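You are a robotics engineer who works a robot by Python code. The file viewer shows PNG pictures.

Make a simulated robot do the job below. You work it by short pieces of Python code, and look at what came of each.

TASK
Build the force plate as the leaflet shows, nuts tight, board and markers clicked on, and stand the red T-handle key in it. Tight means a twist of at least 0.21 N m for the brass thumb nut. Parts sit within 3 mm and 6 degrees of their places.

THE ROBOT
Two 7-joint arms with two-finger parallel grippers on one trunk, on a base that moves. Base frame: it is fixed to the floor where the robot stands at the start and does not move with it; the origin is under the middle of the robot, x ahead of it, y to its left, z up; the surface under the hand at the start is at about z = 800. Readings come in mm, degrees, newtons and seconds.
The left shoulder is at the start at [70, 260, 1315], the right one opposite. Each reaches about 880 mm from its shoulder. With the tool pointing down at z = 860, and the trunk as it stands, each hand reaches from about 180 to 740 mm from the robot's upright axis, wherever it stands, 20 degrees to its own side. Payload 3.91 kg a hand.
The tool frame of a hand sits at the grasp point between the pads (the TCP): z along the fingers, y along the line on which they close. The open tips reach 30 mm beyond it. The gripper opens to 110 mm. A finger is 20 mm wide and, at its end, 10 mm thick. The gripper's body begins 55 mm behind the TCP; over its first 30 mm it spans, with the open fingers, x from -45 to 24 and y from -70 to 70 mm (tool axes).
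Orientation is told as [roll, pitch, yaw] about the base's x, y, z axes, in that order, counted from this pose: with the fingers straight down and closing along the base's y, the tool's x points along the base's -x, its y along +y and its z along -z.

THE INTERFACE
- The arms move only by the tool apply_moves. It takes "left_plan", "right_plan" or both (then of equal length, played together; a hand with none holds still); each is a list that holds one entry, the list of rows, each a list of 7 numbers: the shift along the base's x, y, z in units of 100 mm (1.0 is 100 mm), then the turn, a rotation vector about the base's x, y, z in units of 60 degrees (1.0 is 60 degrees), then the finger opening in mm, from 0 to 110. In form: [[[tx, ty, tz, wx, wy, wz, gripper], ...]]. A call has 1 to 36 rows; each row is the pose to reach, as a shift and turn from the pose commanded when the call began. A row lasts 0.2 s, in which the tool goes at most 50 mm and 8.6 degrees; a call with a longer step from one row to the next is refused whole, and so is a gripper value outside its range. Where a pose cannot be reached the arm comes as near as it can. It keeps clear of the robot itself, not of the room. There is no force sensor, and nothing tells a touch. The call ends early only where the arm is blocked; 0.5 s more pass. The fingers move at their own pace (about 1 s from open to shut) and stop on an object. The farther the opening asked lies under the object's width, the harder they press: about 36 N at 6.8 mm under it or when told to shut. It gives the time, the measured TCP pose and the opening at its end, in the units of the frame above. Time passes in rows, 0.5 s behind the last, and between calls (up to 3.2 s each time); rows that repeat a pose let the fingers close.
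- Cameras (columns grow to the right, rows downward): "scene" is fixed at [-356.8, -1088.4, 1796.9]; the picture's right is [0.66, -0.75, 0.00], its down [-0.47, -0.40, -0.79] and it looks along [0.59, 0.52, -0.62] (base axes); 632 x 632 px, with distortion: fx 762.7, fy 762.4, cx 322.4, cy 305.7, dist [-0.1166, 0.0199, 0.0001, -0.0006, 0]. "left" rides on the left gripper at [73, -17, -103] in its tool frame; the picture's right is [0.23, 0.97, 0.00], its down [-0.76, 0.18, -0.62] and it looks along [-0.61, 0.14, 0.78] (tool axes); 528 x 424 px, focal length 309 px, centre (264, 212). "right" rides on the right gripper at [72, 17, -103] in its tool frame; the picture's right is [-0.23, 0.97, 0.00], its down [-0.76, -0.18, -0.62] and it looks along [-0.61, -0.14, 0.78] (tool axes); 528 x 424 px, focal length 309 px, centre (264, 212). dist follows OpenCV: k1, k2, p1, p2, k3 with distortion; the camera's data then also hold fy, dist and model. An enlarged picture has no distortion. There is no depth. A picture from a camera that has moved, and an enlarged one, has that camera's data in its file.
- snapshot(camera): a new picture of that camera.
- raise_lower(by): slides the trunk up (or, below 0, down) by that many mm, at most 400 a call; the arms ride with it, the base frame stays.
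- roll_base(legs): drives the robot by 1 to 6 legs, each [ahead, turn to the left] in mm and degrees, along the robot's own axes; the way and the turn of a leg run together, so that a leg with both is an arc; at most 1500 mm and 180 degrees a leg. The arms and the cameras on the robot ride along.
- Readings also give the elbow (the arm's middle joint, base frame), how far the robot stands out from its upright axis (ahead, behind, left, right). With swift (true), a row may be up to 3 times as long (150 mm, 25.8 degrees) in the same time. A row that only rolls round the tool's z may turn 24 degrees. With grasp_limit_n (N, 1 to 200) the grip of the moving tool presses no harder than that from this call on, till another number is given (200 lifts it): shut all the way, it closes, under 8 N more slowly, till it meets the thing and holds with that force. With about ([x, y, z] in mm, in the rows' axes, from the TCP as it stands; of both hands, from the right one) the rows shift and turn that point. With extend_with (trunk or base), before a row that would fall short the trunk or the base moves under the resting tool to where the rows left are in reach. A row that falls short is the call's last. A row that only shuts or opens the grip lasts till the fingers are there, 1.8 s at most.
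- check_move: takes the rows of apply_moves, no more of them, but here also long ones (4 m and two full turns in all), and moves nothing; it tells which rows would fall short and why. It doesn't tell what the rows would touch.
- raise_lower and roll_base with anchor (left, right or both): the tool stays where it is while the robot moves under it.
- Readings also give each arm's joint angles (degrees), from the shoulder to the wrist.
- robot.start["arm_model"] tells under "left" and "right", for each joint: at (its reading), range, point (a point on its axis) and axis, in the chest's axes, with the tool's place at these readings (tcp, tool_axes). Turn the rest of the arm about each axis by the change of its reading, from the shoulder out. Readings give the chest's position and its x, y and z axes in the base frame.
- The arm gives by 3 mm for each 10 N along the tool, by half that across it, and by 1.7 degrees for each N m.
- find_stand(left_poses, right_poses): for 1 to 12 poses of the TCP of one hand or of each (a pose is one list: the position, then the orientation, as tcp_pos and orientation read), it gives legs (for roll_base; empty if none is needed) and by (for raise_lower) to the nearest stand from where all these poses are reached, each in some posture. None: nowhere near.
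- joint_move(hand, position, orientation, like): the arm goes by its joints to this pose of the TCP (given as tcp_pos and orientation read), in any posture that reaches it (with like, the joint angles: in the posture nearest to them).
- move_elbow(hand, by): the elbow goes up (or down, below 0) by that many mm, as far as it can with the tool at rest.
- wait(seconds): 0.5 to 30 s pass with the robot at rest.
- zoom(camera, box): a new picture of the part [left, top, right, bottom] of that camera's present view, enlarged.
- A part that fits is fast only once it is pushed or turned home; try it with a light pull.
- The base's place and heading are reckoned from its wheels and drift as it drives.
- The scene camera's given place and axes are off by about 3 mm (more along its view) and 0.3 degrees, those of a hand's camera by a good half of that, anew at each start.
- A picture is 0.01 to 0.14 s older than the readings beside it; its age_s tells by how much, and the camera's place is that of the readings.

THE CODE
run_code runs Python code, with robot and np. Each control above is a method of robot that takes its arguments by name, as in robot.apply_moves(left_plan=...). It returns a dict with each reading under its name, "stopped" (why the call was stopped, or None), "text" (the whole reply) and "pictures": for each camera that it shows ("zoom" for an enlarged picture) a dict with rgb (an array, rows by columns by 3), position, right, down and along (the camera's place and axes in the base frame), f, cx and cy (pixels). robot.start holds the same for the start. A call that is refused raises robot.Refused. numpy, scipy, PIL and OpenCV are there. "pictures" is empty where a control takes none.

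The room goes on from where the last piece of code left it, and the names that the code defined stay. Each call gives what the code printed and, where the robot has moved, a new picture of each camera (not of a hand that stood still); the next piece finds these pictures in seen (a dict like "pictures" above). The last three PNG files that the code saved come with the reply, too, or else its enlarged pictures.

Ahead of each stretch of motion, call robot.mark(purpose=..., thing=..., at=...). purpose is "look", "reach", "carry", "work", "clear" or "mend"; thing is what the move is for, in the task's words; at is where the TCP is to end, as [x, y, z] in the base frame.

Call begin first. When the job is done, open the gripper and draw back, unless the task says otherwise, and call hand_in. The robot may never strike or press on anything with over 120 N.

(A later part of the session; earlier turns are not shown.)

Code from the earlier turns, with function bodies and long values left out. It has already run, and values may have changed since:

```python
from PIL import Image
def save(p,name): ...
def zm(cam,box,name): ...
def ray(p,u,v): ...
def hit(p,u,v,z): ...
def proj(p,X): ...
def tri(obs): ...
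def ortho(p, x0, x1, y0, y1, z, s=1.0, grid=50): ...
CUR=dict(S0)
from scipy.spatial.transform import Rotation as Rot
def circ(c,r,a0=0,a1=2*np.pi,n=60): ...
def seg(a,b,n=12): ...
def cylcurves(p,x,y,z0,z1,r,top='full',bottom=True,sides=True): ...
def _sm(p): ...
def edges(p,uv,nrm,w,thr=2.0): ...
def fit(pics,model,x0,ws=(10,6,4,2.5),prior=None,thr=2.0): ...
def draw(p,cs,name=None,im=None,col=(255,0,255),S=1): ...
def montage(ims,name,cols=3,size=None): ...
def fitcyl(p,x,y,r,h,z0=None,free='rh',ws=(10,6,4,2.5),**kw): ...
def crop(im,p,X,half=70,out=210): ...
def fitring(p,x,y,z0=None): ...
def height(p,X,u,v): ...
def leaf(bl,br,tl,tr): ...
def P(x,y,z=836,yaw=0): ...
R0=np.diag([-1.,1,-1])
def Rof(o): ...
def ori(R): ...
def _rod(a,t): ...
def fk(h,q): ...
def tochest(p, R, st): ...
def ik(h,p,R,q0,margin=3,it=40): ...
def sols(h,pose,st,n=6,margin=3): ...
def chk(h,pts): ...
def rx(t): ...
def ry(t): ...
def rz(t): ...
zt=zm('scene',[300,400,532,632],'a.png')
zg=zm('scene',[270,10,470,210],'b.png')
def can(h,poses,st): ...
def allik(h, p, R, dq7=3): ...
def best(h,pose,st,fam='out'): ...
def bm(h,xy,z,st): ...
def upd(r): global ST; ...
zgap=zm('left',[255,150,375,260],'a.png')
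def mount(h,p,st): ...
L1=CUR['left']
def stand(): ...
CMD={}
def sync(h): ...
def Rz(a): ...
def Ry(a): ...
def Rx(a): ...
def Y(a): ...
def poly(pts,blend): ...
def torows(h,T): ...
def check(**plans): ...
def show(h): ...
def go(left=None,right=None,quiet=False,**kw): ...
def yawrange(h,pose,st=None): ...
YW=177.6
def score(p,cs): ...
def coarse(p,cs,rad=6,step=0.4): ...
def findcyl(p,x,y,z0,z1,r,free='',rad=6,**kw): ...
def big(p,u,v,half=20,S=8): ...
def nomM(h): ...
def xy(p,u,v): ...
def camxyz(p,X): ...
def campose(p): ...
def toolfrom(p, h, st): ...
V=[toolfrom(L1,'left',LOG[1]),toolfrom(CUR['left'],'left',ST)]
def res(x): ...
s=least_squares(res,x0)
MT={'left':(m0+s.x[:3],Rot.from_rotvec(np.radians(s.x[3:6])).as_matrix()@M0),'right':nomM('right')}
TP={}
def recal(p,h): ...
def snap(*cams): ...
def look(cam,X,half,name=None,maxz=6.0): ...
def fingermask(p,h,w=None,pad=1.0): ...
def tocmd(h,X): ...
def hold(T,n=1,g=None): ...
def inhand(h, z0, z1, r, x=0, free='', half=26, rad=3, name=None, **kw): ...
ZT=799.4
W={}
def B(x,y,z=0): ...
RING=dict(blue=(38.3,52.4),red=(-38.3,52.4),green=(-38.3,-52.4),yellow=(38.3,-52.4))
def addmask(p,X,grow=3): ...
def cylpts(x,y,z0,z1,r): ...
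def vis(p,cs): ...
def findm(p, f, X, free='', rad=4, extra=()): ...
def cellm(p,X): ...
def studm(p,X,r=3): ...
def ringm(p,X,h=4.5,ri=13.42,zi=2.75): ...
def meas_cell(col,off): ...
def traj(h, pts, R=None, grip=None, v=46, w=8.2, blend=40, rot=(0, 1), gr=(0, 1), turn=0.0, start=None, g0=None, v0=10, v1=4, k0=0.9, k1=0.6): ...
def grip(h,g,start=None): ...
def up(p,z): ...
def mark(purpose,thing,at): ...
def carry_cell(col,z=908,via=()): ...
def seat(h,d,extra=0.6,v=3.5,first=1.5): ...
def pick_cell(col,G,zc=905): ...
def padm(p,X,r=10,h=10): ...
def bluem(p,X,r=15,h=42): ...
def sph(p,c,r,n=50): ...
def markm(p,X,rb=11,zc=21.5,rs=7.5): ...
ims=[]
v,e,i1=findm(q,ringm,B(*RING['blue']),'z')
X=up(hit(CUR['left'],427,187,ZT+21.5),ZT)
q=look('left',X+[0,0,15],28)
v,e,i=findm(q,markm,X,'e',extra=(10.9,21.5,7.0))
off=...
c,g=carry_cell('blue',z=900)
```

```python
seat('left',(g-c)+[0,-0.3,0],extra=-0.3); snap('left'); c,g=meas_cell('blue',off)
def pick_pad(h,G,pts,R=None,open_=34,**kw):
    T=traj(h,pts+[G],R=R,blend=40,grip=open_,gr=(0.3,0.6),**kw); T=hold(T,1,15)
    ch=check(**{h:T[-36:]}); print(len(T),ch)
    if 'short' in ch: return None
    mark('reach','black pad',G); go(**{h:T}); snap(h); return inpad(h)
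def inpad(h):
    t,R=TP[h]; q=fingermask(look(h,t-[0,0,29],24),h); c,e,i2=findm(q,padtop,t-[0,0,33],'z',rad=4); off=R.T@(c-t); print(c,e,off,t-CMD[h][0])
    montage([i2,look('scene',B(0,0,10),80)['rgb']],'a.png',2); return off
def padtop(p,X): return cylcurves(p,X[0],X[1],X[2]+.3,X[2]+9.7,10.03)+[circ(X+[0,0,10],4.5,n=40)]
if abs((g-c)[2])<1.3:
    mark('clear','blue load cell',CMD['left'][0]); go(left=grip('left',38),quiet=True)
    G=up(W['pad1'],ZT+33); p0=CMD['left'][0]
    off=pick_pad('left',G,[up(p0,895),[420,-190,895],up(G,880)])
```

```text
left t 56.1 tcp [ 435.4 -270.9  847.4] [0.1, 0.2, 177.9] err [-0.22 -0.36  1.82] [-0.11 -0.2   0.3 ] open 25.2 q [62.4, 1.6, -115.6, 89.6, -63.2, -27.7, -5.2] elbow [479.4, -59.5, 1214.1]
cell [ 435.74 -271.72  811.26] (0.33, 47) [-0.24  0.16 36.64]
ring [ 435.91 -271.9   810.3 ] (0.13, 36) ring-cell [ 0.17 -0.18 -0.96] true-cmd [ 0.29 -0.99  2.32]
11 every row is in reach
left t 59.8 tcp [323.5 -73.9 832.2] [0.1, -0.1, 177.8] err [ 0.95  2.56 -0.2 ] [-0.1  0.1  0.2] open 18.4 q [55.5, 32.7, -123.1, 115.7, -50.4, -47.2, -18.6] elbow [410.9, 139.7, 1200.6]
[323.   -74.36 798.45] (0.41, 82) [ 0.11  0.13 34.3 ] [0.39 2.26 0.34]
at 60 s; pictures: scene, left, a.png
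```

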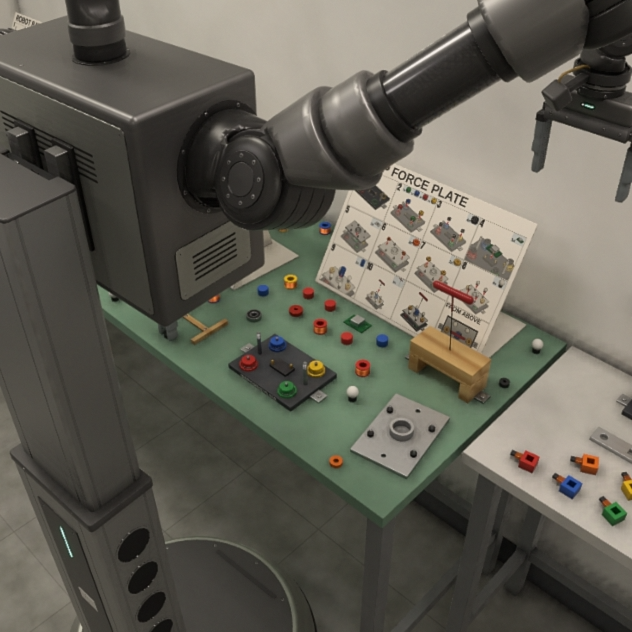

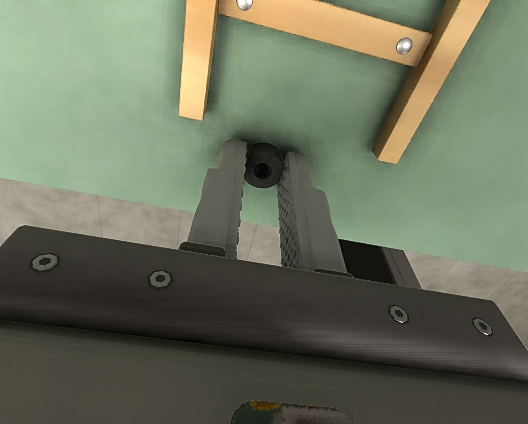

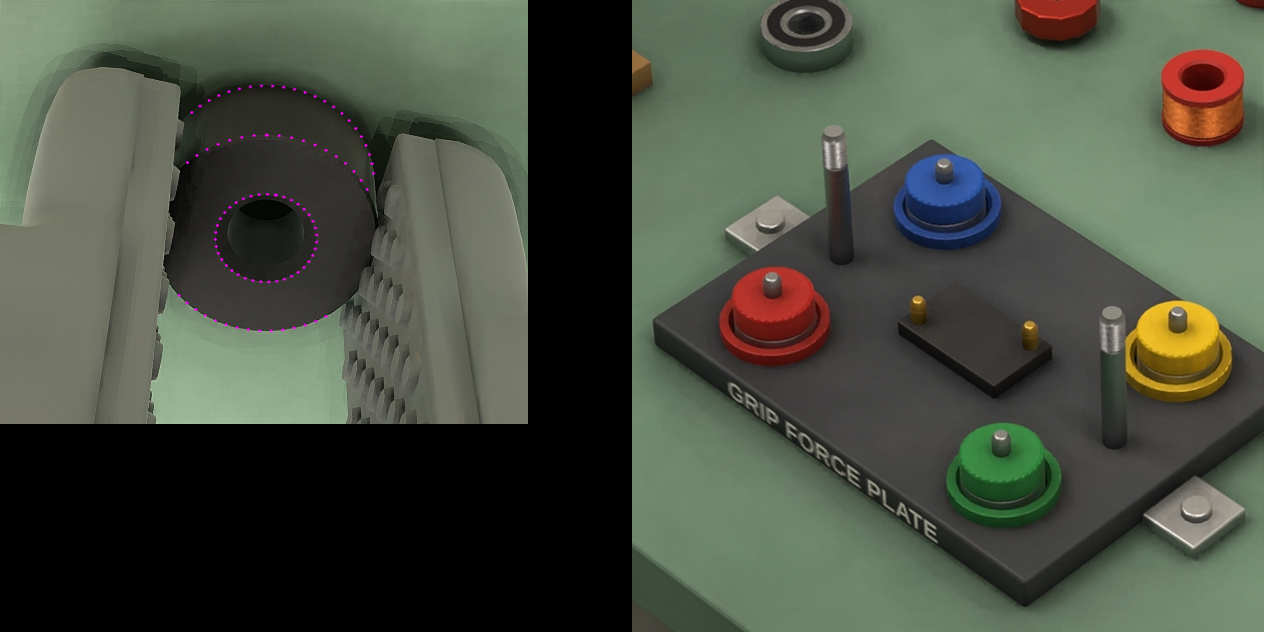

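```python
ZB=810.9
def reoff(h,off,z):
    m=MT[h][0]; top=off-[0,0,10]; k=(z-10-m[2])/(top[2]-m[2]); return m+(top-m)*k+[0,0,10]
off=reoff('left',off,33.7); print(off)
def seatedcell(p,X): # X: base of the cell
    ph=np.arctan2(p['position'][1]-X[1],p['position'][0]-X[0])
    return [circ(X+[0,0,15.3],13,ph,ph+2*np.pi,60),circ(X+[0,0,6.8],13,ph-1.3,ph+1.3,30)]+cylcurves(p,X[0],X[1],X[2],X[2]+4.5,17.6,top='front',sides=False)
def meas_pad(h,col,off,fit_=True):
    t,R=TP[h]; c=t+R@off
    q=fingermask(look(h,c+[0,0,-8],34),h); c2,e,i2=findm(q,padtop,c,'',rad=1.2); print('pad',c2,e,R.T@(c2-t)); c=c2
    addmask(q,cylpts(c[0],c[1],c[2],c[2]+10,10)); g,e,i3=findm(q,seatedcell,B(*RING[col]),'',rad=3); g=g+[0,0,16]; print('cell top',g,e,'cell-pad',g-c,'true-cmd',t-CMD[h][0])
    montage([i2,i3],'a.png',2); return c,g
def carry_pad(h,col,z,R=None,via=(),**kw):
    R=CMD[h][1] if R is None else R; H=B(*RING[col],16+7+4)-R@off; p0=CMD[h][0]
    T=traj(h,[up(p0,z),*via,up(H,max(z,H[2]+14)),H],R=R,blend=40,**kw); ch=check(**{h:T}); print(len(T),ch)
    if 'short' in ch: return None,None
    mark('carry','black pad',H-[0,0,11]); go(**{h:T}); snap(h); return meas_pad(h,col,off)
c,g=carry_pad('left','green',890)
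```

```text
[ 0.46  0.05 33.7 ]
12 every row is in reach
left t 62.7 tcp [ 354.7 -373.7  872.3] [0.1, -0.2, 177.8] err [-0.78 -1.52  0.7 ] [-0.09  0.2   0.2 ] open 17.8 q [60.6, -15.6, -116.7, 88.5, -71.0, -27.6, 13.1] elbow [457.9, -170.5, 1213.9]
pad [ 355.41 -372.46  838.18] (0.44, 69) [ 0.43  0.01 33.7 ]
cell top [ 356.51 -372.34  826.9 ] (0.22, 81) cell-pad [  1.09   0.12 -11.28] true-cmd [-0.46 -0.23  0.29]
at 63 s; pictures: scene, left, a.png
```

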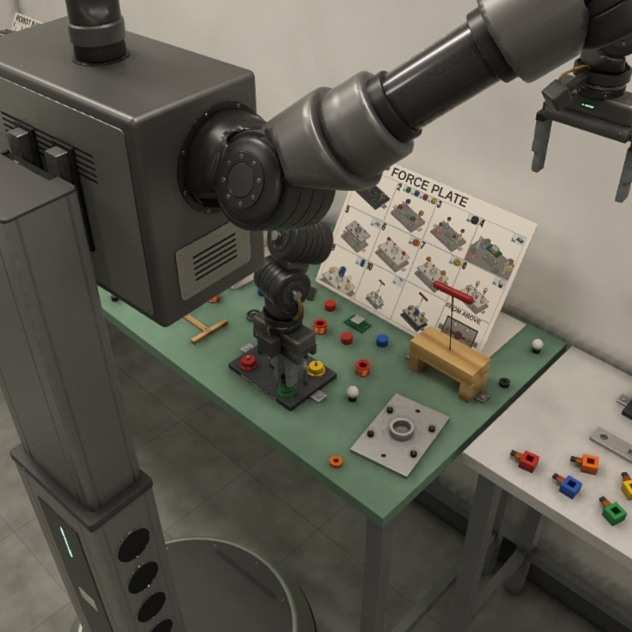

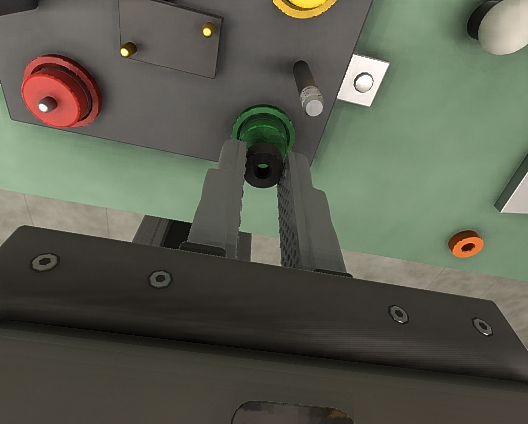

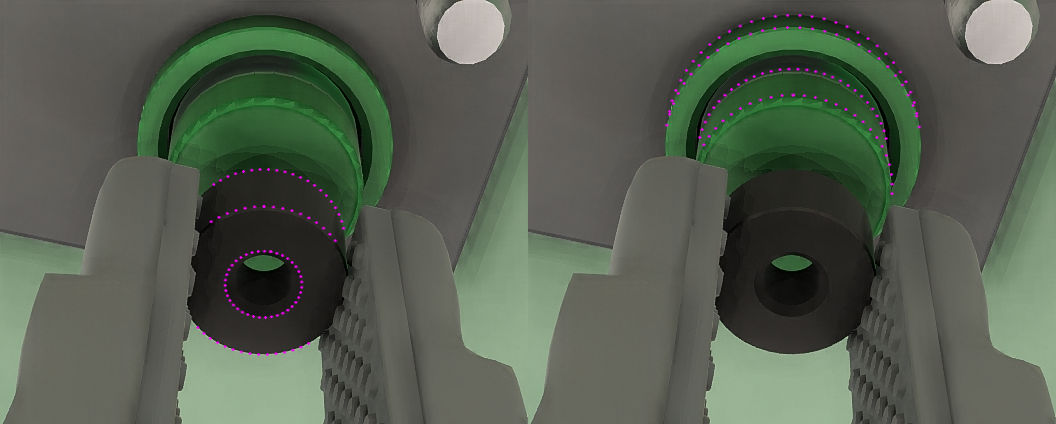

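```python
def spm(p,X): return cylcurves(p,X[0],X[1],X[2]+.3,X[2]+7.7,11)
def cellpin(p,X,h=23,r=1.8,hs=6.8):
    ph=np.arctan2(p['position'][1]-X[1],p['position'][0]-X[0])
    return [circ(X+[0,0,15.3],13,ph,ph+2*np.pi,60),circ(X+[0,0,hs],13,ph-1.3,ph+1.3,30),circ(X+[0,0,h],r,n=30)]
ims=[]
q=look('left',B(*RING['red'],12),26); v,e,i=findm(q,cellpin,B(*RING['red']),'e',extra=(23,1.8,6.8)); print('red cell',v,e); ims.append(i)
X=up(hit(CUR['left'],466,244,ZT+8),ZT); q=look('left',X+[0,0,4],22); v,e,i=findm(q,spm,X,''); print('sp2',v,e); W['sp2']=v[:3]; ims.append(i)
qp1=look('left',B(0,0,5),40); ims.append(qp1['rgb']); montage(ims,'b.png',3)
seat('left',(g-c)+[-0.4,0,0],extra=0.3,v=3,first=2); snap('left'); c,g=meas_pad('left','green',off)
```

```text
red cell [ 360.8  -268.68  810.9    22.9     1.59    6.87] (0.17, 87)
sp2 [ 294.9  -542.72  799.4 ] (0.17, 93)
left t 63.7 tcp [ 356.1 -372.6  861.1] [0.1, -0.1, 177.8] err [-0.08 -0.54  1.08] [-0.1  0.1  0.2] open 17.8 q [59.6, -15.4, -117.6, 86.5, -69.3, -28.0, 10.9] elbow [452.9, -171.2, 1205.6]
pad [ 356.14 -371.56  827.86] (0.4, 74) [ 0.42  0.04 33.7 ]
cell top [ 355.5  -372.08  826.9 ] (0.17, 80) cell-pad [-0.63 -0.51 -0.96] true-cmd [-0.43  0.58  1.54]
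at 64 s; pictures: scene, left, b.png, a.png
```

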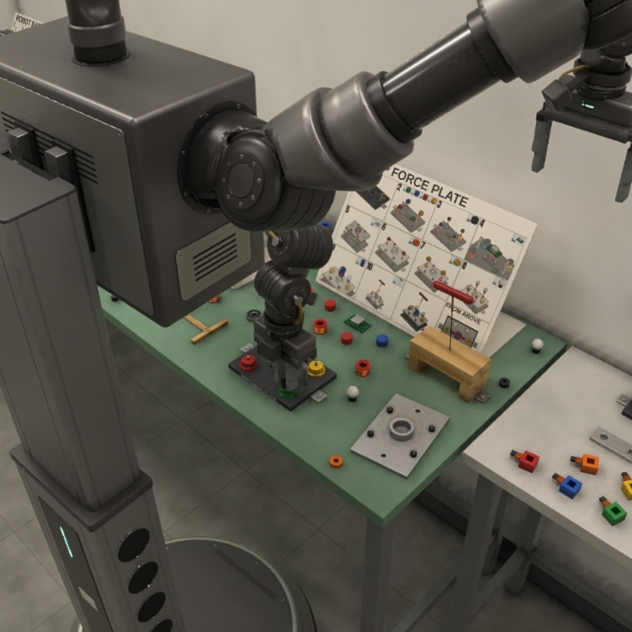

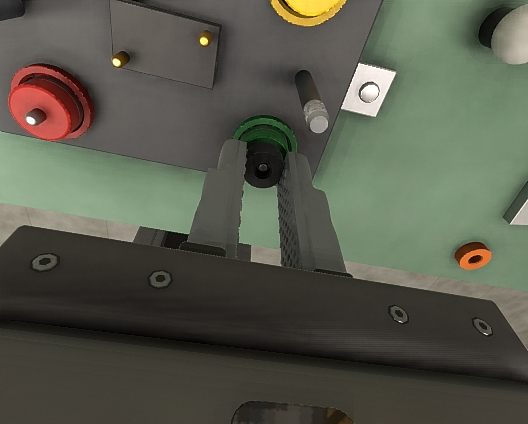

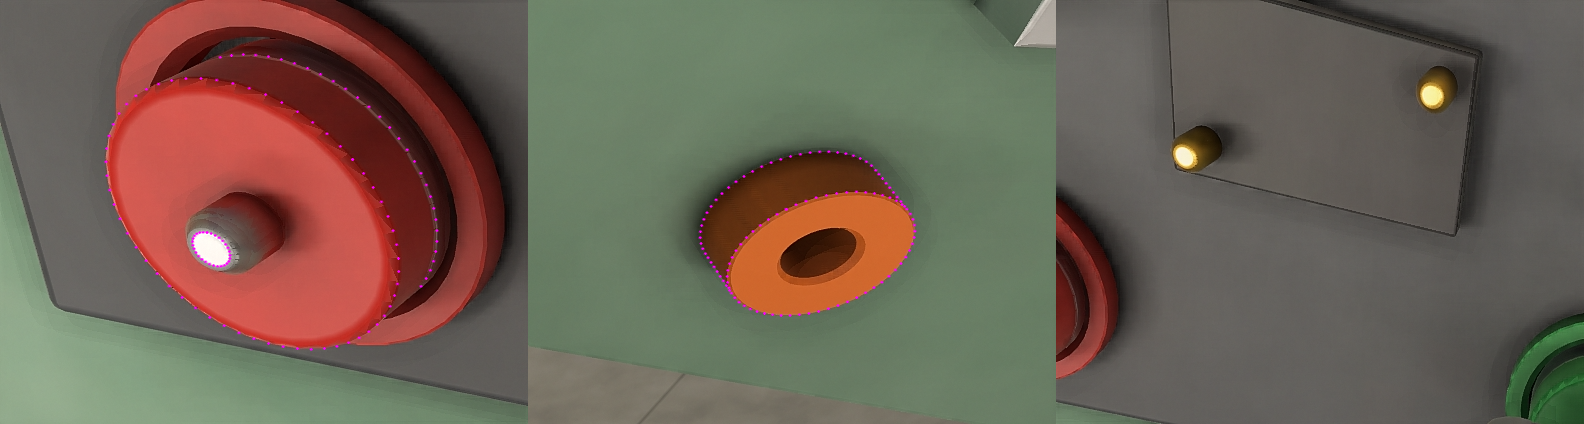

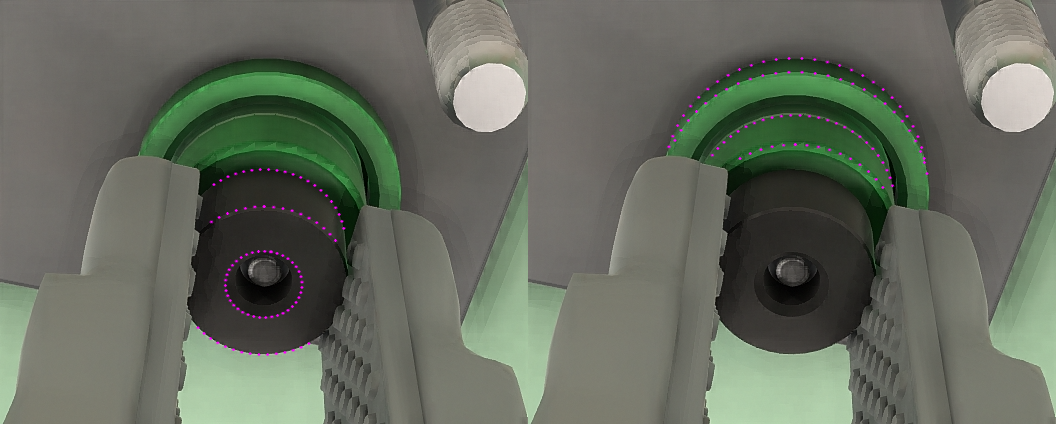

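```python
mark('clear','black pad',CMD['left'][0]); go(left=grip('left',32),quiet=True)
G=np.array([343.7,284.3,ZT+32.7]); p0=CMD['left'][0]
off=pick_pad('left',G,[up(p0,905),[375,-50,900],up(G,890)],open_=36)
```

```text
21 every row is in reach
left t 69.7 tcp [343.7 284.7 832.5] [-0.1, -0.1, 177.8] err [0.  0.4 0.4] [0.1 0.1 0.2] open 18.2 q [55.5, 72.9, -121.0, 86.9, -25.6, -6.9, -80.1] elbow [247.8, 306.5, 1312.5]
[345.41 285.1  798.55] (0.35, 75) [ 1.5   0.17 33.49] [ 0.26  0.99 -0.06]
at 70 s; pictures: scene, left, a.png
```

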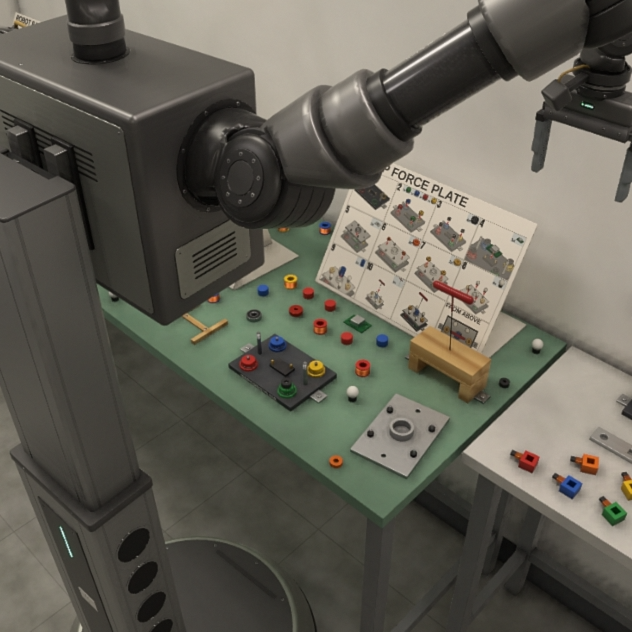

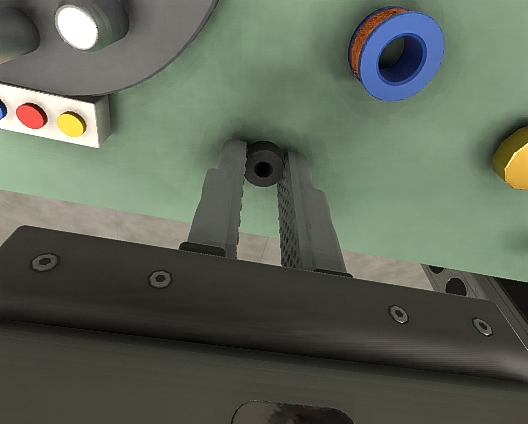

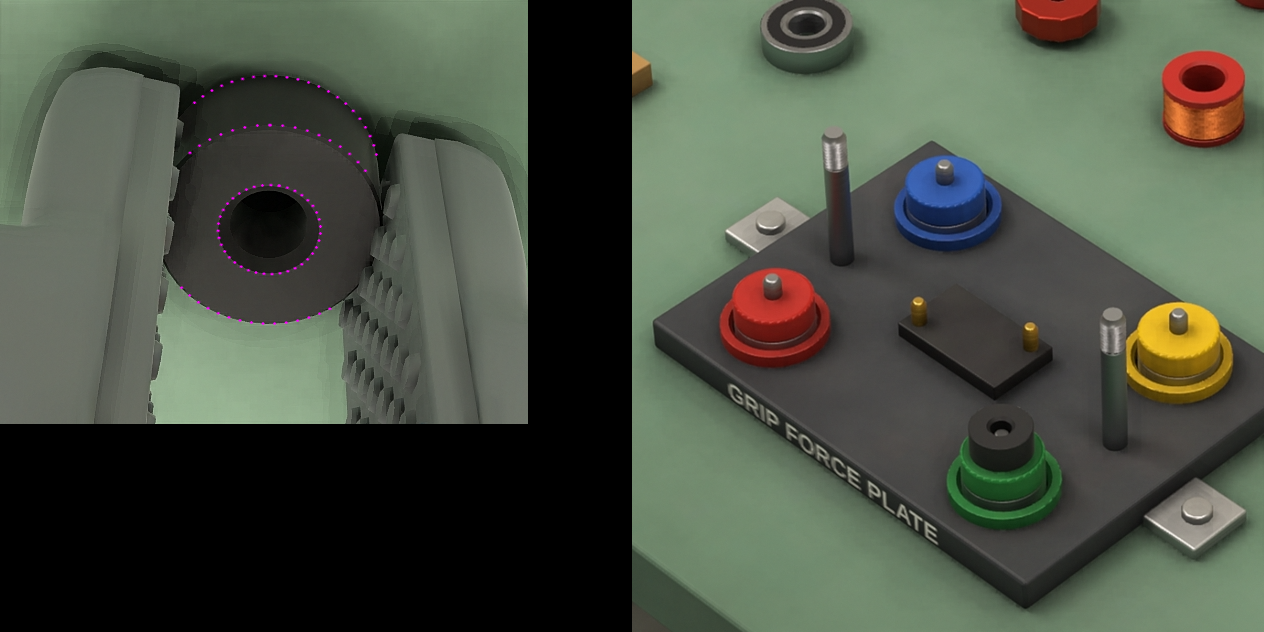

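```python
off=reoff('left',off,33.0); print(off)
c,g=carry_pad('left','red',890,via=[[365,-20,892]])
```

```text
[ 1.78  0.1  33.  ]
17 every row is in reach
left t 73.5 tcp [ 359.9 -267.6  870.3] [-0.2, -0.1, 177.8] err [ 1.34 -0.23 -0.6 ] [0.2  0.09 0.2 ] open 18.2 q [61.6, -0.3, -118.0, 104.3, -70.3, -34.1, 12.7] elbow [475.7, -70.3, 1207.9]
pad [ 361.32 -266.82  837.93] (0.37, 75) [ 1.7  -0.02 33.  ]
cell top [ 360.73 -268.95  826.9 ] (0.29, 74) cell-pad [ -0.59  -2.13 -11.03] true-cmd [1.08 0.52 0.03]
at 73 s; pictures: scene, left, a.png
```

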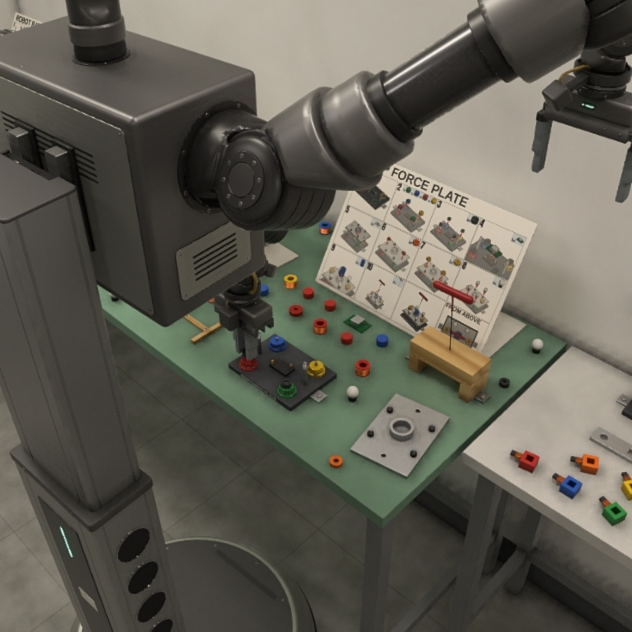

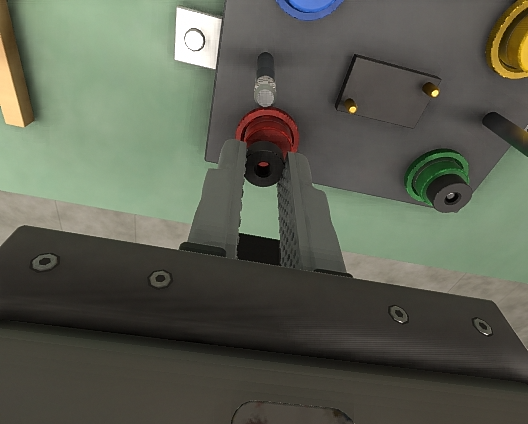

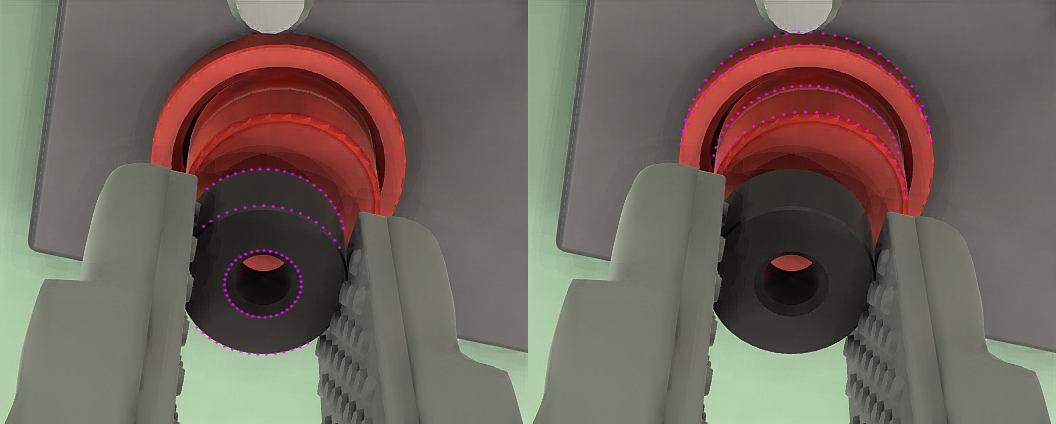

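```python
qp2=look('left',B(0,0,5),40)
seat('left',(g-c)+[0,0.3,0],extra=0.0,v=3,first=1.8); snap('left'); c,g=meas_pad('left','red',off)
```

```text
left t 74.6 tcp [ 359.8 -269.4  859.2] [-0.1, -0.3, 177.6] err [ 1.83 -0.2  -0.67] [ 0.11  0.3  -0.  ] open 18.2 q [60.5, -0.5, -118.5, 102.2, -68.9, -34.5, 10.7] elbow [473.2, -73.3, 1203.6]
pad [ 360.96 -269.63  826.57] (0.45, 79) [ 1.7   0.02 33.  ]
cell top [ 361.68 -269.16  826.9 ] (0.44, 54) cell-pad [0.72 0.46 0.33] true-cmd [ 1.36 -0.37 -0.29]
at 75 s; pictures: scene, left, a.png
```

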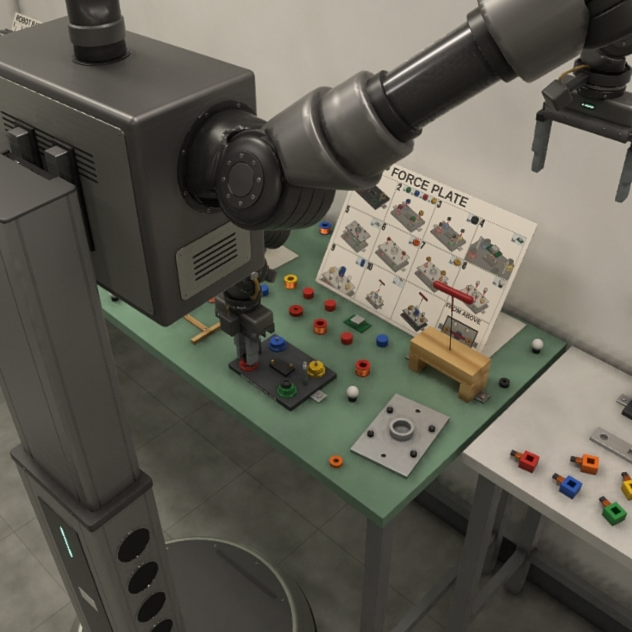

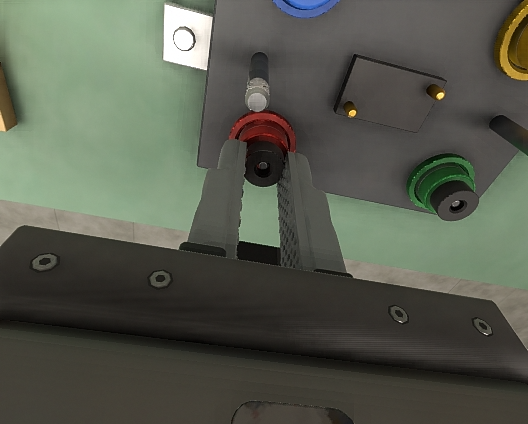

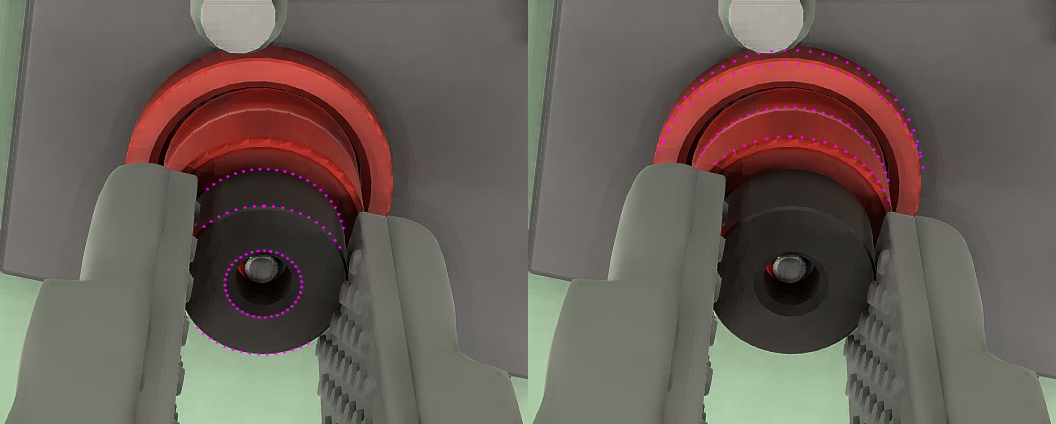

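```python
p0=CMD['left'][0]; Lk=np.array([725,130,1165.]); RL=Ry(-28)@Y(YW)
T=traj('left',[up(p0,915),[480,-150,1020],[600,40,1150],Lk],R=RL,blend=[35,100,100],rot=(0.15,0.9),start=(p0,CMD['left'][1],32.),v1=8)
ch=check(left=T); print(len(T),ch)
if 'short' not in ch:
    mark('clear','black pad',p0); go(left=grip('left',32),quiet=True)
    mark('look','fourth black pad',Lk); go(left=T); snap('left','scene')
    Image.fromarray(ortho(CUR['left'],600,950,-250,600,ZT,1.3)).save('a.png')
```

```text
17 every row is in reach
left t 79.3 tcp [ 724.7  128.7 1163.8] [-1.5, 27.7, 177.4] err [-0.3 -1.3 -1.2] [0.21 0.26 0.22] open 31.8 q [102.8, 51.9, -112.5, 88.3, -55.3, -8.1, -57.2] elbow [397.2, 237.6, 1444.8]
at 79 s; pictures: scene, left, a.png
```

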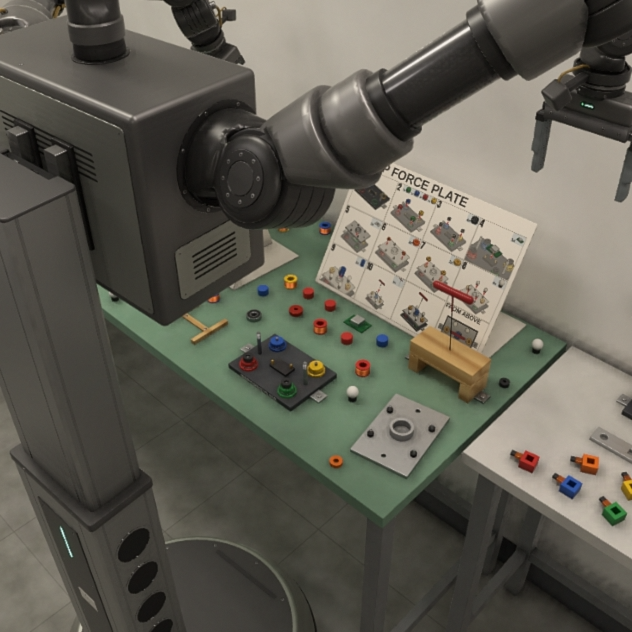

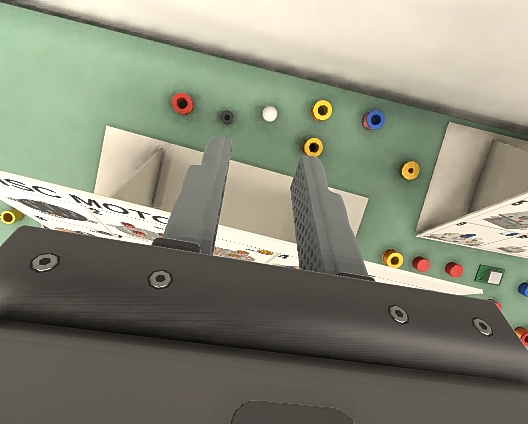

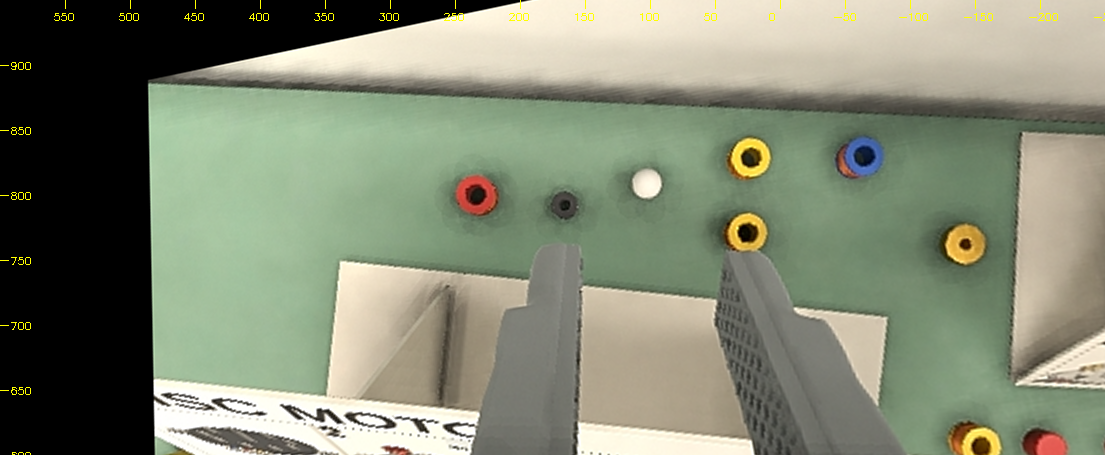

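```python
L3=CUR['left']; ims=[]
def markm(p,X,rb=10.95,zc=19,rs=8):
    ph=np.arctan2(p['position'][1]-X[1],p['position'][0]-X[0])
    return [sph(p,X+[0,0,zc],rb),circ(X+[0,0,.3],rs,ph-1.4,ph+1.4,20)]
def ballm(p,X): return [sph(p,X+[0,0,19],10.95)]
X=up(hit(L3,227,117.5,ZT+10),ZT); q=look('left',X+[0,0,5],22); v,e,i=findm(q,padtop,X,''); print('pad4',v,e); W['pad4']=v[:3]; ims.append(i)
X=up(hit(L3,269.5,114,ZT+19),ZT); q=look('left',X+[0,0,15],28); v,e,i=findm(q,ballm,X,''); print('m4',v,e); W['m4']=v[:3]; ims.append(i)
X=up(hit(L3,410.5,170.5,ZT+13),ZT); q=look('left',X+[0,0,8],28); v,e,i=findm(q,lambda p,X,r:[circ(X+[0,0,13],r)],X,'e',extra=(14.7,)); print('nut2',v,e); W['nut2']=v[:3]; ims.append(i)
montage(ims,'a.png',3)
za=zm('left',[0,100,264,312],'b.png'); recal(za,'left')
zb_=zm('left',[330,100,528,320],'c.png'); recal(zb_,'left');
```

```text
pad4 [791.32 164.9  799.4 ] (0.4, 116)
m4 [806.18 103.7  799.4 ] (0.06, 48)
nut2 [ 761.57 -135.8   799.4    14.62] (0.46, 49)
at 79 s; pictures: a.png, b.png, c.png
```

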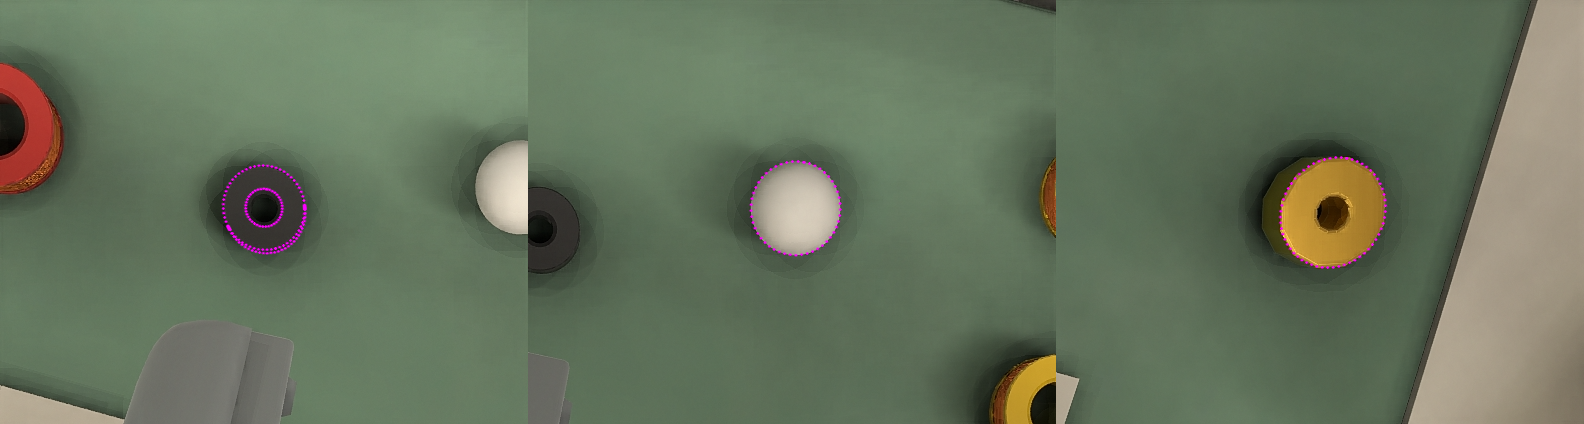

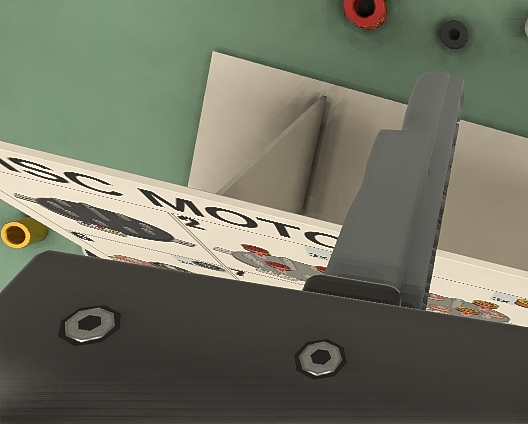

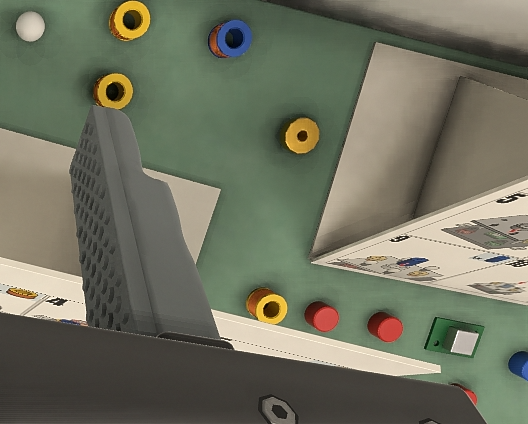

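```python
keep=TP['left']; TP['left']=(V[0][0]+s.x[9:12],Rot.from_rotvec(np.radians(s.x[12:15])).as_matrix()@V[0][1]); zg1=recal(dict(zgap),'left'); L1c=recal(dict(L1),'left'); TP['left']=keep
print('motor top right',tri([(zb_,440,366),(zg1,362,414)]))
print('foot',hit(za,213,52,ZT+3),hit(zb_,221,188,ZT+3),hit(zg1,251,148,ZT+3),'gusset tip',hit(za,323,97,ZT+3))
print('motor bottom right',hit(L1c,352,116.5,ZT+2))
print('top edge pts',hit(za,0,142,1060),hit(za,330,221,1060),hit(zb_,440,366,1060))
print('force bl',hit(zb_,312,262,ZT+2),hit(zg1,127,47,ZT+2),'foot',hit(zb_,377,42,ZT+3),'gusset',hit(zb_,460,77,ZT+3))
print('table back',hit(L3,0,3,ZT),hit(L3,447,121,ZT), hit(L3,264,73,ZT))
zw=zm('left',[200,20,330,124],'a.png'); recal(zw,'left')
q=look('left',[603,-337,803],40,'b.png'); qbd=q
```

```text
motor top right (array([ 665.1 ,  -76.98, 1063.68]), [0.25117506565282416, 0.25117506565277803])
foot [748.36 336.44 802.4 ] [707.09 -81.54 802.4 ] [703.21 -81.18 802.4 ] gusset tip [729.47 255.25 802.4 ]
motor bottom right [514.43 -59.75 801.4 ]
top edge pts [ 702.93  301.22 1060.  ] [ 692.28  188.26 1060.  ] [ 663.99  -80.79 1060.  ]
force bl [ 655.25 -180.26  801.4 ] [ 653.57 -176.11  801.4 ] foot [ 847.86 -185.63  802.4 ] gusset [ 833.26 -267.53  802.4 ]
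table back [884.6  485.87 799.4 ] [ 848.88 -182.88  799.4 ] [864.67 120.6  799.4 ]
at 79 s; pictures: a.png, b.png
```

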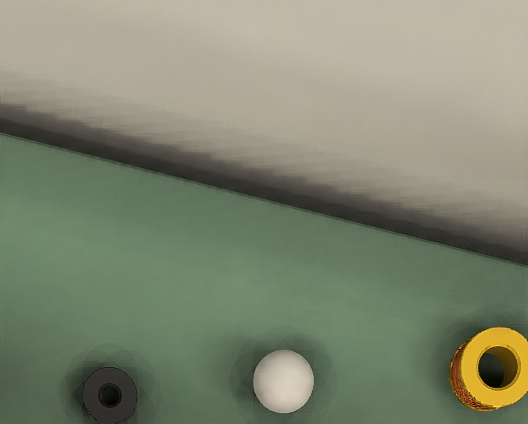

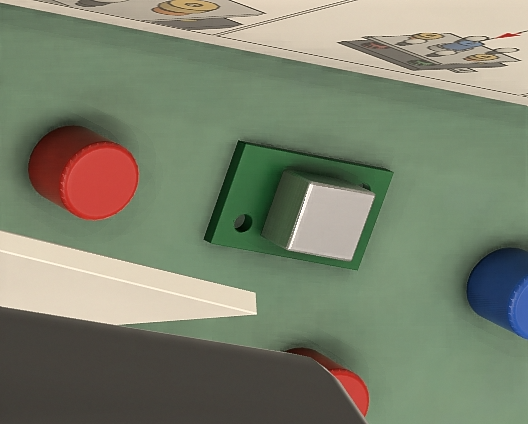

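```python
def box(x0,x1,y0,y1,z0,z1,n=7):
    P_=[]
    for a in(x0,x1):
        for b in(y0,y1): P_.append(np.linspace([a,b,z0],[a,b,z1],n))
        for c_ in(z0,z1): P_.append(np.linspace([a,y0,c_],[a,y1,c_],2*n))
    for b in(y0,y1):
        for c_ in(z0,z1): P_.append(np.linspace([x0,b,c_],[x1,b,c_],n))
    return np.concatenate(P_)
def gripper_pts(h,w=36):
    m,M=MT[h]; cam=box(-15,15,-15,15,-29,1,4)@M.T+m
    P_=[box(-45,24,-60,60,-80,-55),box(-32,22,-62,62,-112,-80),cam,circ([0,0,-112],36,n=16),circ([0,0,-145],38,n=16)]
    for s_ in(-1,1): P_+=[box(-10,10,s_*w/2,s_*(w/2+10),3,30,3),box(-11,11,s_*w/2,s_*(w/2+16),-55,3,4)]
    return np.concatenate(P_)
def cylax(c,a,r,l,n=16):
    a=a/np.linalg.norm(a); u=np.cross(a,[0.3,0.1,1]); u/=np.linalg.norm(u); v=np.cross(a,u); t=np.linspace(0,2*np.pi,n,endpoint=False)[:,None]
    return np.concatenate([c+a*k+r*(u*np.cos(t)+v*np.sin(t)) for k in np.linspace(-l,l,max(2,int(l/12)+1))])
def arm_pts(h,q,st):
    x,R,pts,ax=fk(h,q); Rc=Rz(st[2]); o=np.array([st[0],st[1],st[3]])
    P_=[cylax(pts[5],ax[5],40,40),cylax(pts[4],ax[4],40,40),cylax((pts[4]+pts[3])/2,pts[4]-pts[3],48,110),cylax(pts[3],ax[3],60,55)]
    return np.concatenate(P_)@Rc.T+o
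st0=[-0.8,-0.1,0,1314.7]; t0=np.array(robot.start['right_tcp_pos'])
Pg=gripper_pts('right',110)@R0.T+t0; Pa=arm_pts('right',robot.start['right_joint angles'],st0)
draw(zg,[Pg,Pa],'a.png')
print('rear leg foot',hit(zt,503,470,0),'white leg',hit(zt,578,528,0),'floor line',hit(zt,300,265,0),hit(zt,437,372,0),hit(zt,545,420,0))
for u,v in((15,228),(497,299)):
    m,M=MT['left']; d=M@np.array([(u-264)/308.7,(v-212)/308.7,1]); print(m+d*(24-m[0])/d[0])
```

```text
rear leg foot [ 785.05 -680.77    0.  ] white leg [ 778.38 -769.26   -0.  ] floor line [ 856.54 -379.94    0.  ] [ 838.9  -568.61    0.  ] [ 862.87 -683.4     0.  ]
[ 24.   -54.79 -57.28]
[ 24.    55.   -55.53]
at 79 s; pictures: a.png
```

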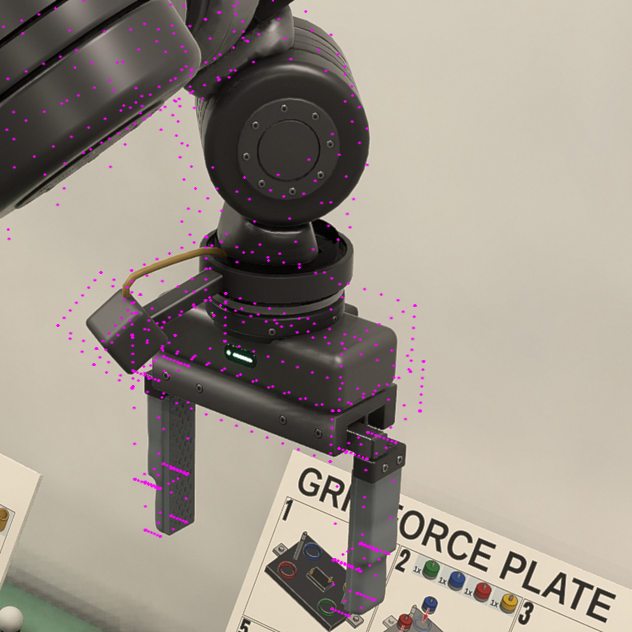

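```python
def rectdist(P_,A,Bv,Cv):
    # rectangle from A with edges Bv, Cv
    d=P_-A; u=np.clip(d@Bv/(Bv@Bv),0,1); v=np.clip(d@Cv/(Cv@Cv),0,1); return np.linalg.norm(d-np.outer(u,Bv)-np.outer(v,Cv),axis=1)
def boxdist(P_,c,half,yaw=0):
    d=np.abs((P_-c)@Rz(yaw))-half; return np.linalg.norm(np.maximum(d,0),axis=1)+np.minimum(d.max(1),0)
SH=np.zeros(3)  # drift of the readings' frame since the first stand
def clear(P_):
    P_=P_-SH
    return dict(motor=rectdist(P_,np.array([515,-61,799.]),np.array([42,418,0.]),np.array([150,-16,264.])).min()-3,
      force=rectdist(P_,np.array([654,-178,799.]),np.array([-12,-421,0.]),np.array([151,-5,264.])).min()-3,
      wall=((879+0.047*(P_[:,1]-165))-P_[:,0]).min(),
      key=min(boxdist(P_,np.array([588,-561,998.]),np.array([10,48,10]),-3).min(),boxdist(P_,np.array([589,-563,930.]),np.array([3,3,70]),-3).min()),
      stand=boxdist(P_,np.array([590,-565,831.]),np.array([31,75,33]),-3).min(), table=(P_[:,2]-ZT).min())
def clearances(h,p,R,st=None,w=36,fam=True):
    st=st or stand(); pc,Rc=tochest(p,R,st); Q,E,W5,m=allik(h,pc,Rc,2); k=(Q[:,5]>-75)&(Q[:,2]<0)&(Q[:,1]<100)&(m>4)
    g=clear(gripper_pts(h,w)@R.T+p); print('  gripper',{a:int(b) for a,b in g.items() if b<80})
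    Q=Q[k];m=m[k]
    if not len(Q): print('  no posture'); return
    o=np.argsort(Q[:,2])
    for i in dict.fromkeys([o[0],o[len(o)//4],m.argmax(),o[-1]]):
        c_=clear(arm_pts(h,Q[i],st)); print('  ',Q[i].round(),int(m[i]),{a:int(b) for a,b in c_.items() if b<80})
st=stand(); print(st)
for dx in(140,160):
    s2=[st[0]+dx,st[1]+2,st[2],st[3]]
    for z in(832,950,1120):
        print(dx,z); clearances('left',up(W['pad4'],z),Y(267),s2)
```

```text
[83.3, -308.9, np.float64(0.7849815639693174), 1400.3]
140 832
  gripper {'wall': 25, 'table': 2}
   [  69.   26. -142.   37.  -31.   28.   33.] 5 {'motor': 28, 'wall': 32}
   [  66.   26. -131.   33.  -39.   25.   23.] 15 {'motor': 31, 'wall': 35}
   [ 40.  23.  -1.  28. -45. -64. -67.] 26 {'motor': -1, 'wall': 35}
140 950
  gripper {'motor': 35, 'wall': 25}
   [  88.   36. -140.   64.  -42.   19.   33.] 6 {'motor': 68, 'wall': 32}
   [  84.   39. -126.   61.  -51.   14.   25.] 20 {'motor': 68, 'wall': 34}
   [  81.   40. -119.   60.  -56.   10.   21.] 27 {'motor': 68, 'wall': 35}
   [ 61.  40. -63.  48. -80. -21.  -3.] 4 {'motor': 69, 'wall': 45}
140 1120
  gripper {'motor': 74, 'wall': 25}
   [ 111.   41. -141.   79.  -57.   22.   33.] 6 {'wall': 32}
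   [ 110.   43. -136.   78.  -61.   21.   31.] 10 {'wall': 32}
   [ 108.   44. -131.   77.  -65.   19.   29.] 15 {'wall': 33}
   [ 100.   47. -113.   73.  -76.   11.   23.] 7 {'wall': 35}
160 832
  gripper {'wall': 25, 'table': 2}
   [  72.   30. -142.   47.  -29.   22.   35.] 4 {'motor': 32, 'wall': 31}
   [  64.   32. -114.   39.  -48.   12.   13.] 32 {'motor': 38, 'wall': 39}
   [  63.   32. -111.   38.  -50.   11.   11.] 34 {'motor': 38, 'wall': 40}
   [ 37.  25.  -1.  35. -54. -64. -57.] 29 {'motor': -1, 'wall': 32}
160 950
  gripper {'motor': 35, 'wall': 25}
   [  90.   39. -142.   71.  -40.   15.   35.] 5 {'motor': 68, 'wall': 31}
   [  85.   42. -127.   68.  -51.   10.   27.] 20 {'motor': 68, 'wall': 33}
   [  81.   44. -118.   67.  -56.    7.   23.] 27 {'motor': 68, 'wall': 35}
   [ 59.  44. -65.  57. -80. -19.   3.] 4 {'motor': 69, 'wall': 43}
160 1120
  gripper {'motor': 74, 'wall': 25}
   [ 114.   44. -142.   85.  -57.   20.   35.] 5 {'wall': 31}
   [ 111.   45. -136.   84.  -61.   18.   33.] 10 {'wall': 32}
   [ 109.   47. -130.   83.  -65.   16.   31.] 16 {'wall': 32}
   [  98.   50. -109.   79.  -79.    7.   25.] 5 {'wall': 34}
at 79 s; pictures: none, as the robot has not moved
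```

```python
mark('reach','black pad behind the motor leaflet',up(W['pad4'],832))
r=upd(robot.roll_base(legs=[[160,1.0]],anchor='left')); print(r['text'])
show('left'); old=CMD['left']; sync('left'); sync('right'); snap('left','right')
ims=[]
for k,f in(('pad4',padtop),('m4',ballm)):
    q=look('left',W[k]+[0,0,8],26); v,e,i=findm(q,f,W[k],'',rad=6); print(k,v,e,v-W[k]); ims.append(i)
montage(ims,'a.png',2)
```

```text
STOPPED stopped in leg 1: the robot was blocked (the scanner: something stands in the base's way); the commanded pose is now the measured one
clock: 86.0
left_tcp_pos: [719.6, 126.2, 1163.7]
left_orientation: [-1.5, 28.0, 177.2]
left_opening: 31.8
left_joint angles: [107.3, 68.4, -112.7, 122.3, -63.0, -19.8, -44.2]
left_elbow: [442.4, 302.7, 1439.7]
right_tcp_pos: [685.7, -745.3, 1339.5]
right_orientation: [0.0, 0.0, 1.5]
right_opening: 109.8
right_joint angles: [-24.4, 133.9, 26.8, 108.4, -70.7, 35.1, 134.4]
right_elbow: [453.4, -823.3, 1639.3]
trunk travel left (down, up): [-912.0, 28.0]
robot x, y, heading: [226.0, -308.7, 1.8]
stands out: [538.0, 284.0, 677.0, 607.0]
chest position: [229.9, -306.7, 1400.3]
chest axes: [[0.9996, 0.0276, -0.0002], [-0.0276, 0.9996, 0.0], [0.0002, 0.0, 1.0]]
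stopped in leg 1: the robot was blocked (the scanner: something stands in the base's way); the commanded pose is now the measured one
left t 86.0 tcp [ 719.6  126.2 1163.7] [-1.5, 28.0, 177.2] err [-5.4 -3.8 -1.3] [ 0.2  -0.04  0.02] open 31.8 q [107.3, 68.4, -112.7, 122.3, -63.0, -19.8, -44.2] elbow [442.4, 302.7, 1439.7]
pad4 [786.4  164.76 799.4 ] (0.3, 113) [-4.91 -0.13  0.  ]
m4 [801.55 103.69 799.4 ] (0.06, 46) [-4.63 -0.    0.  ]
at 86 s; pictures: scene, right, left, a.png
```

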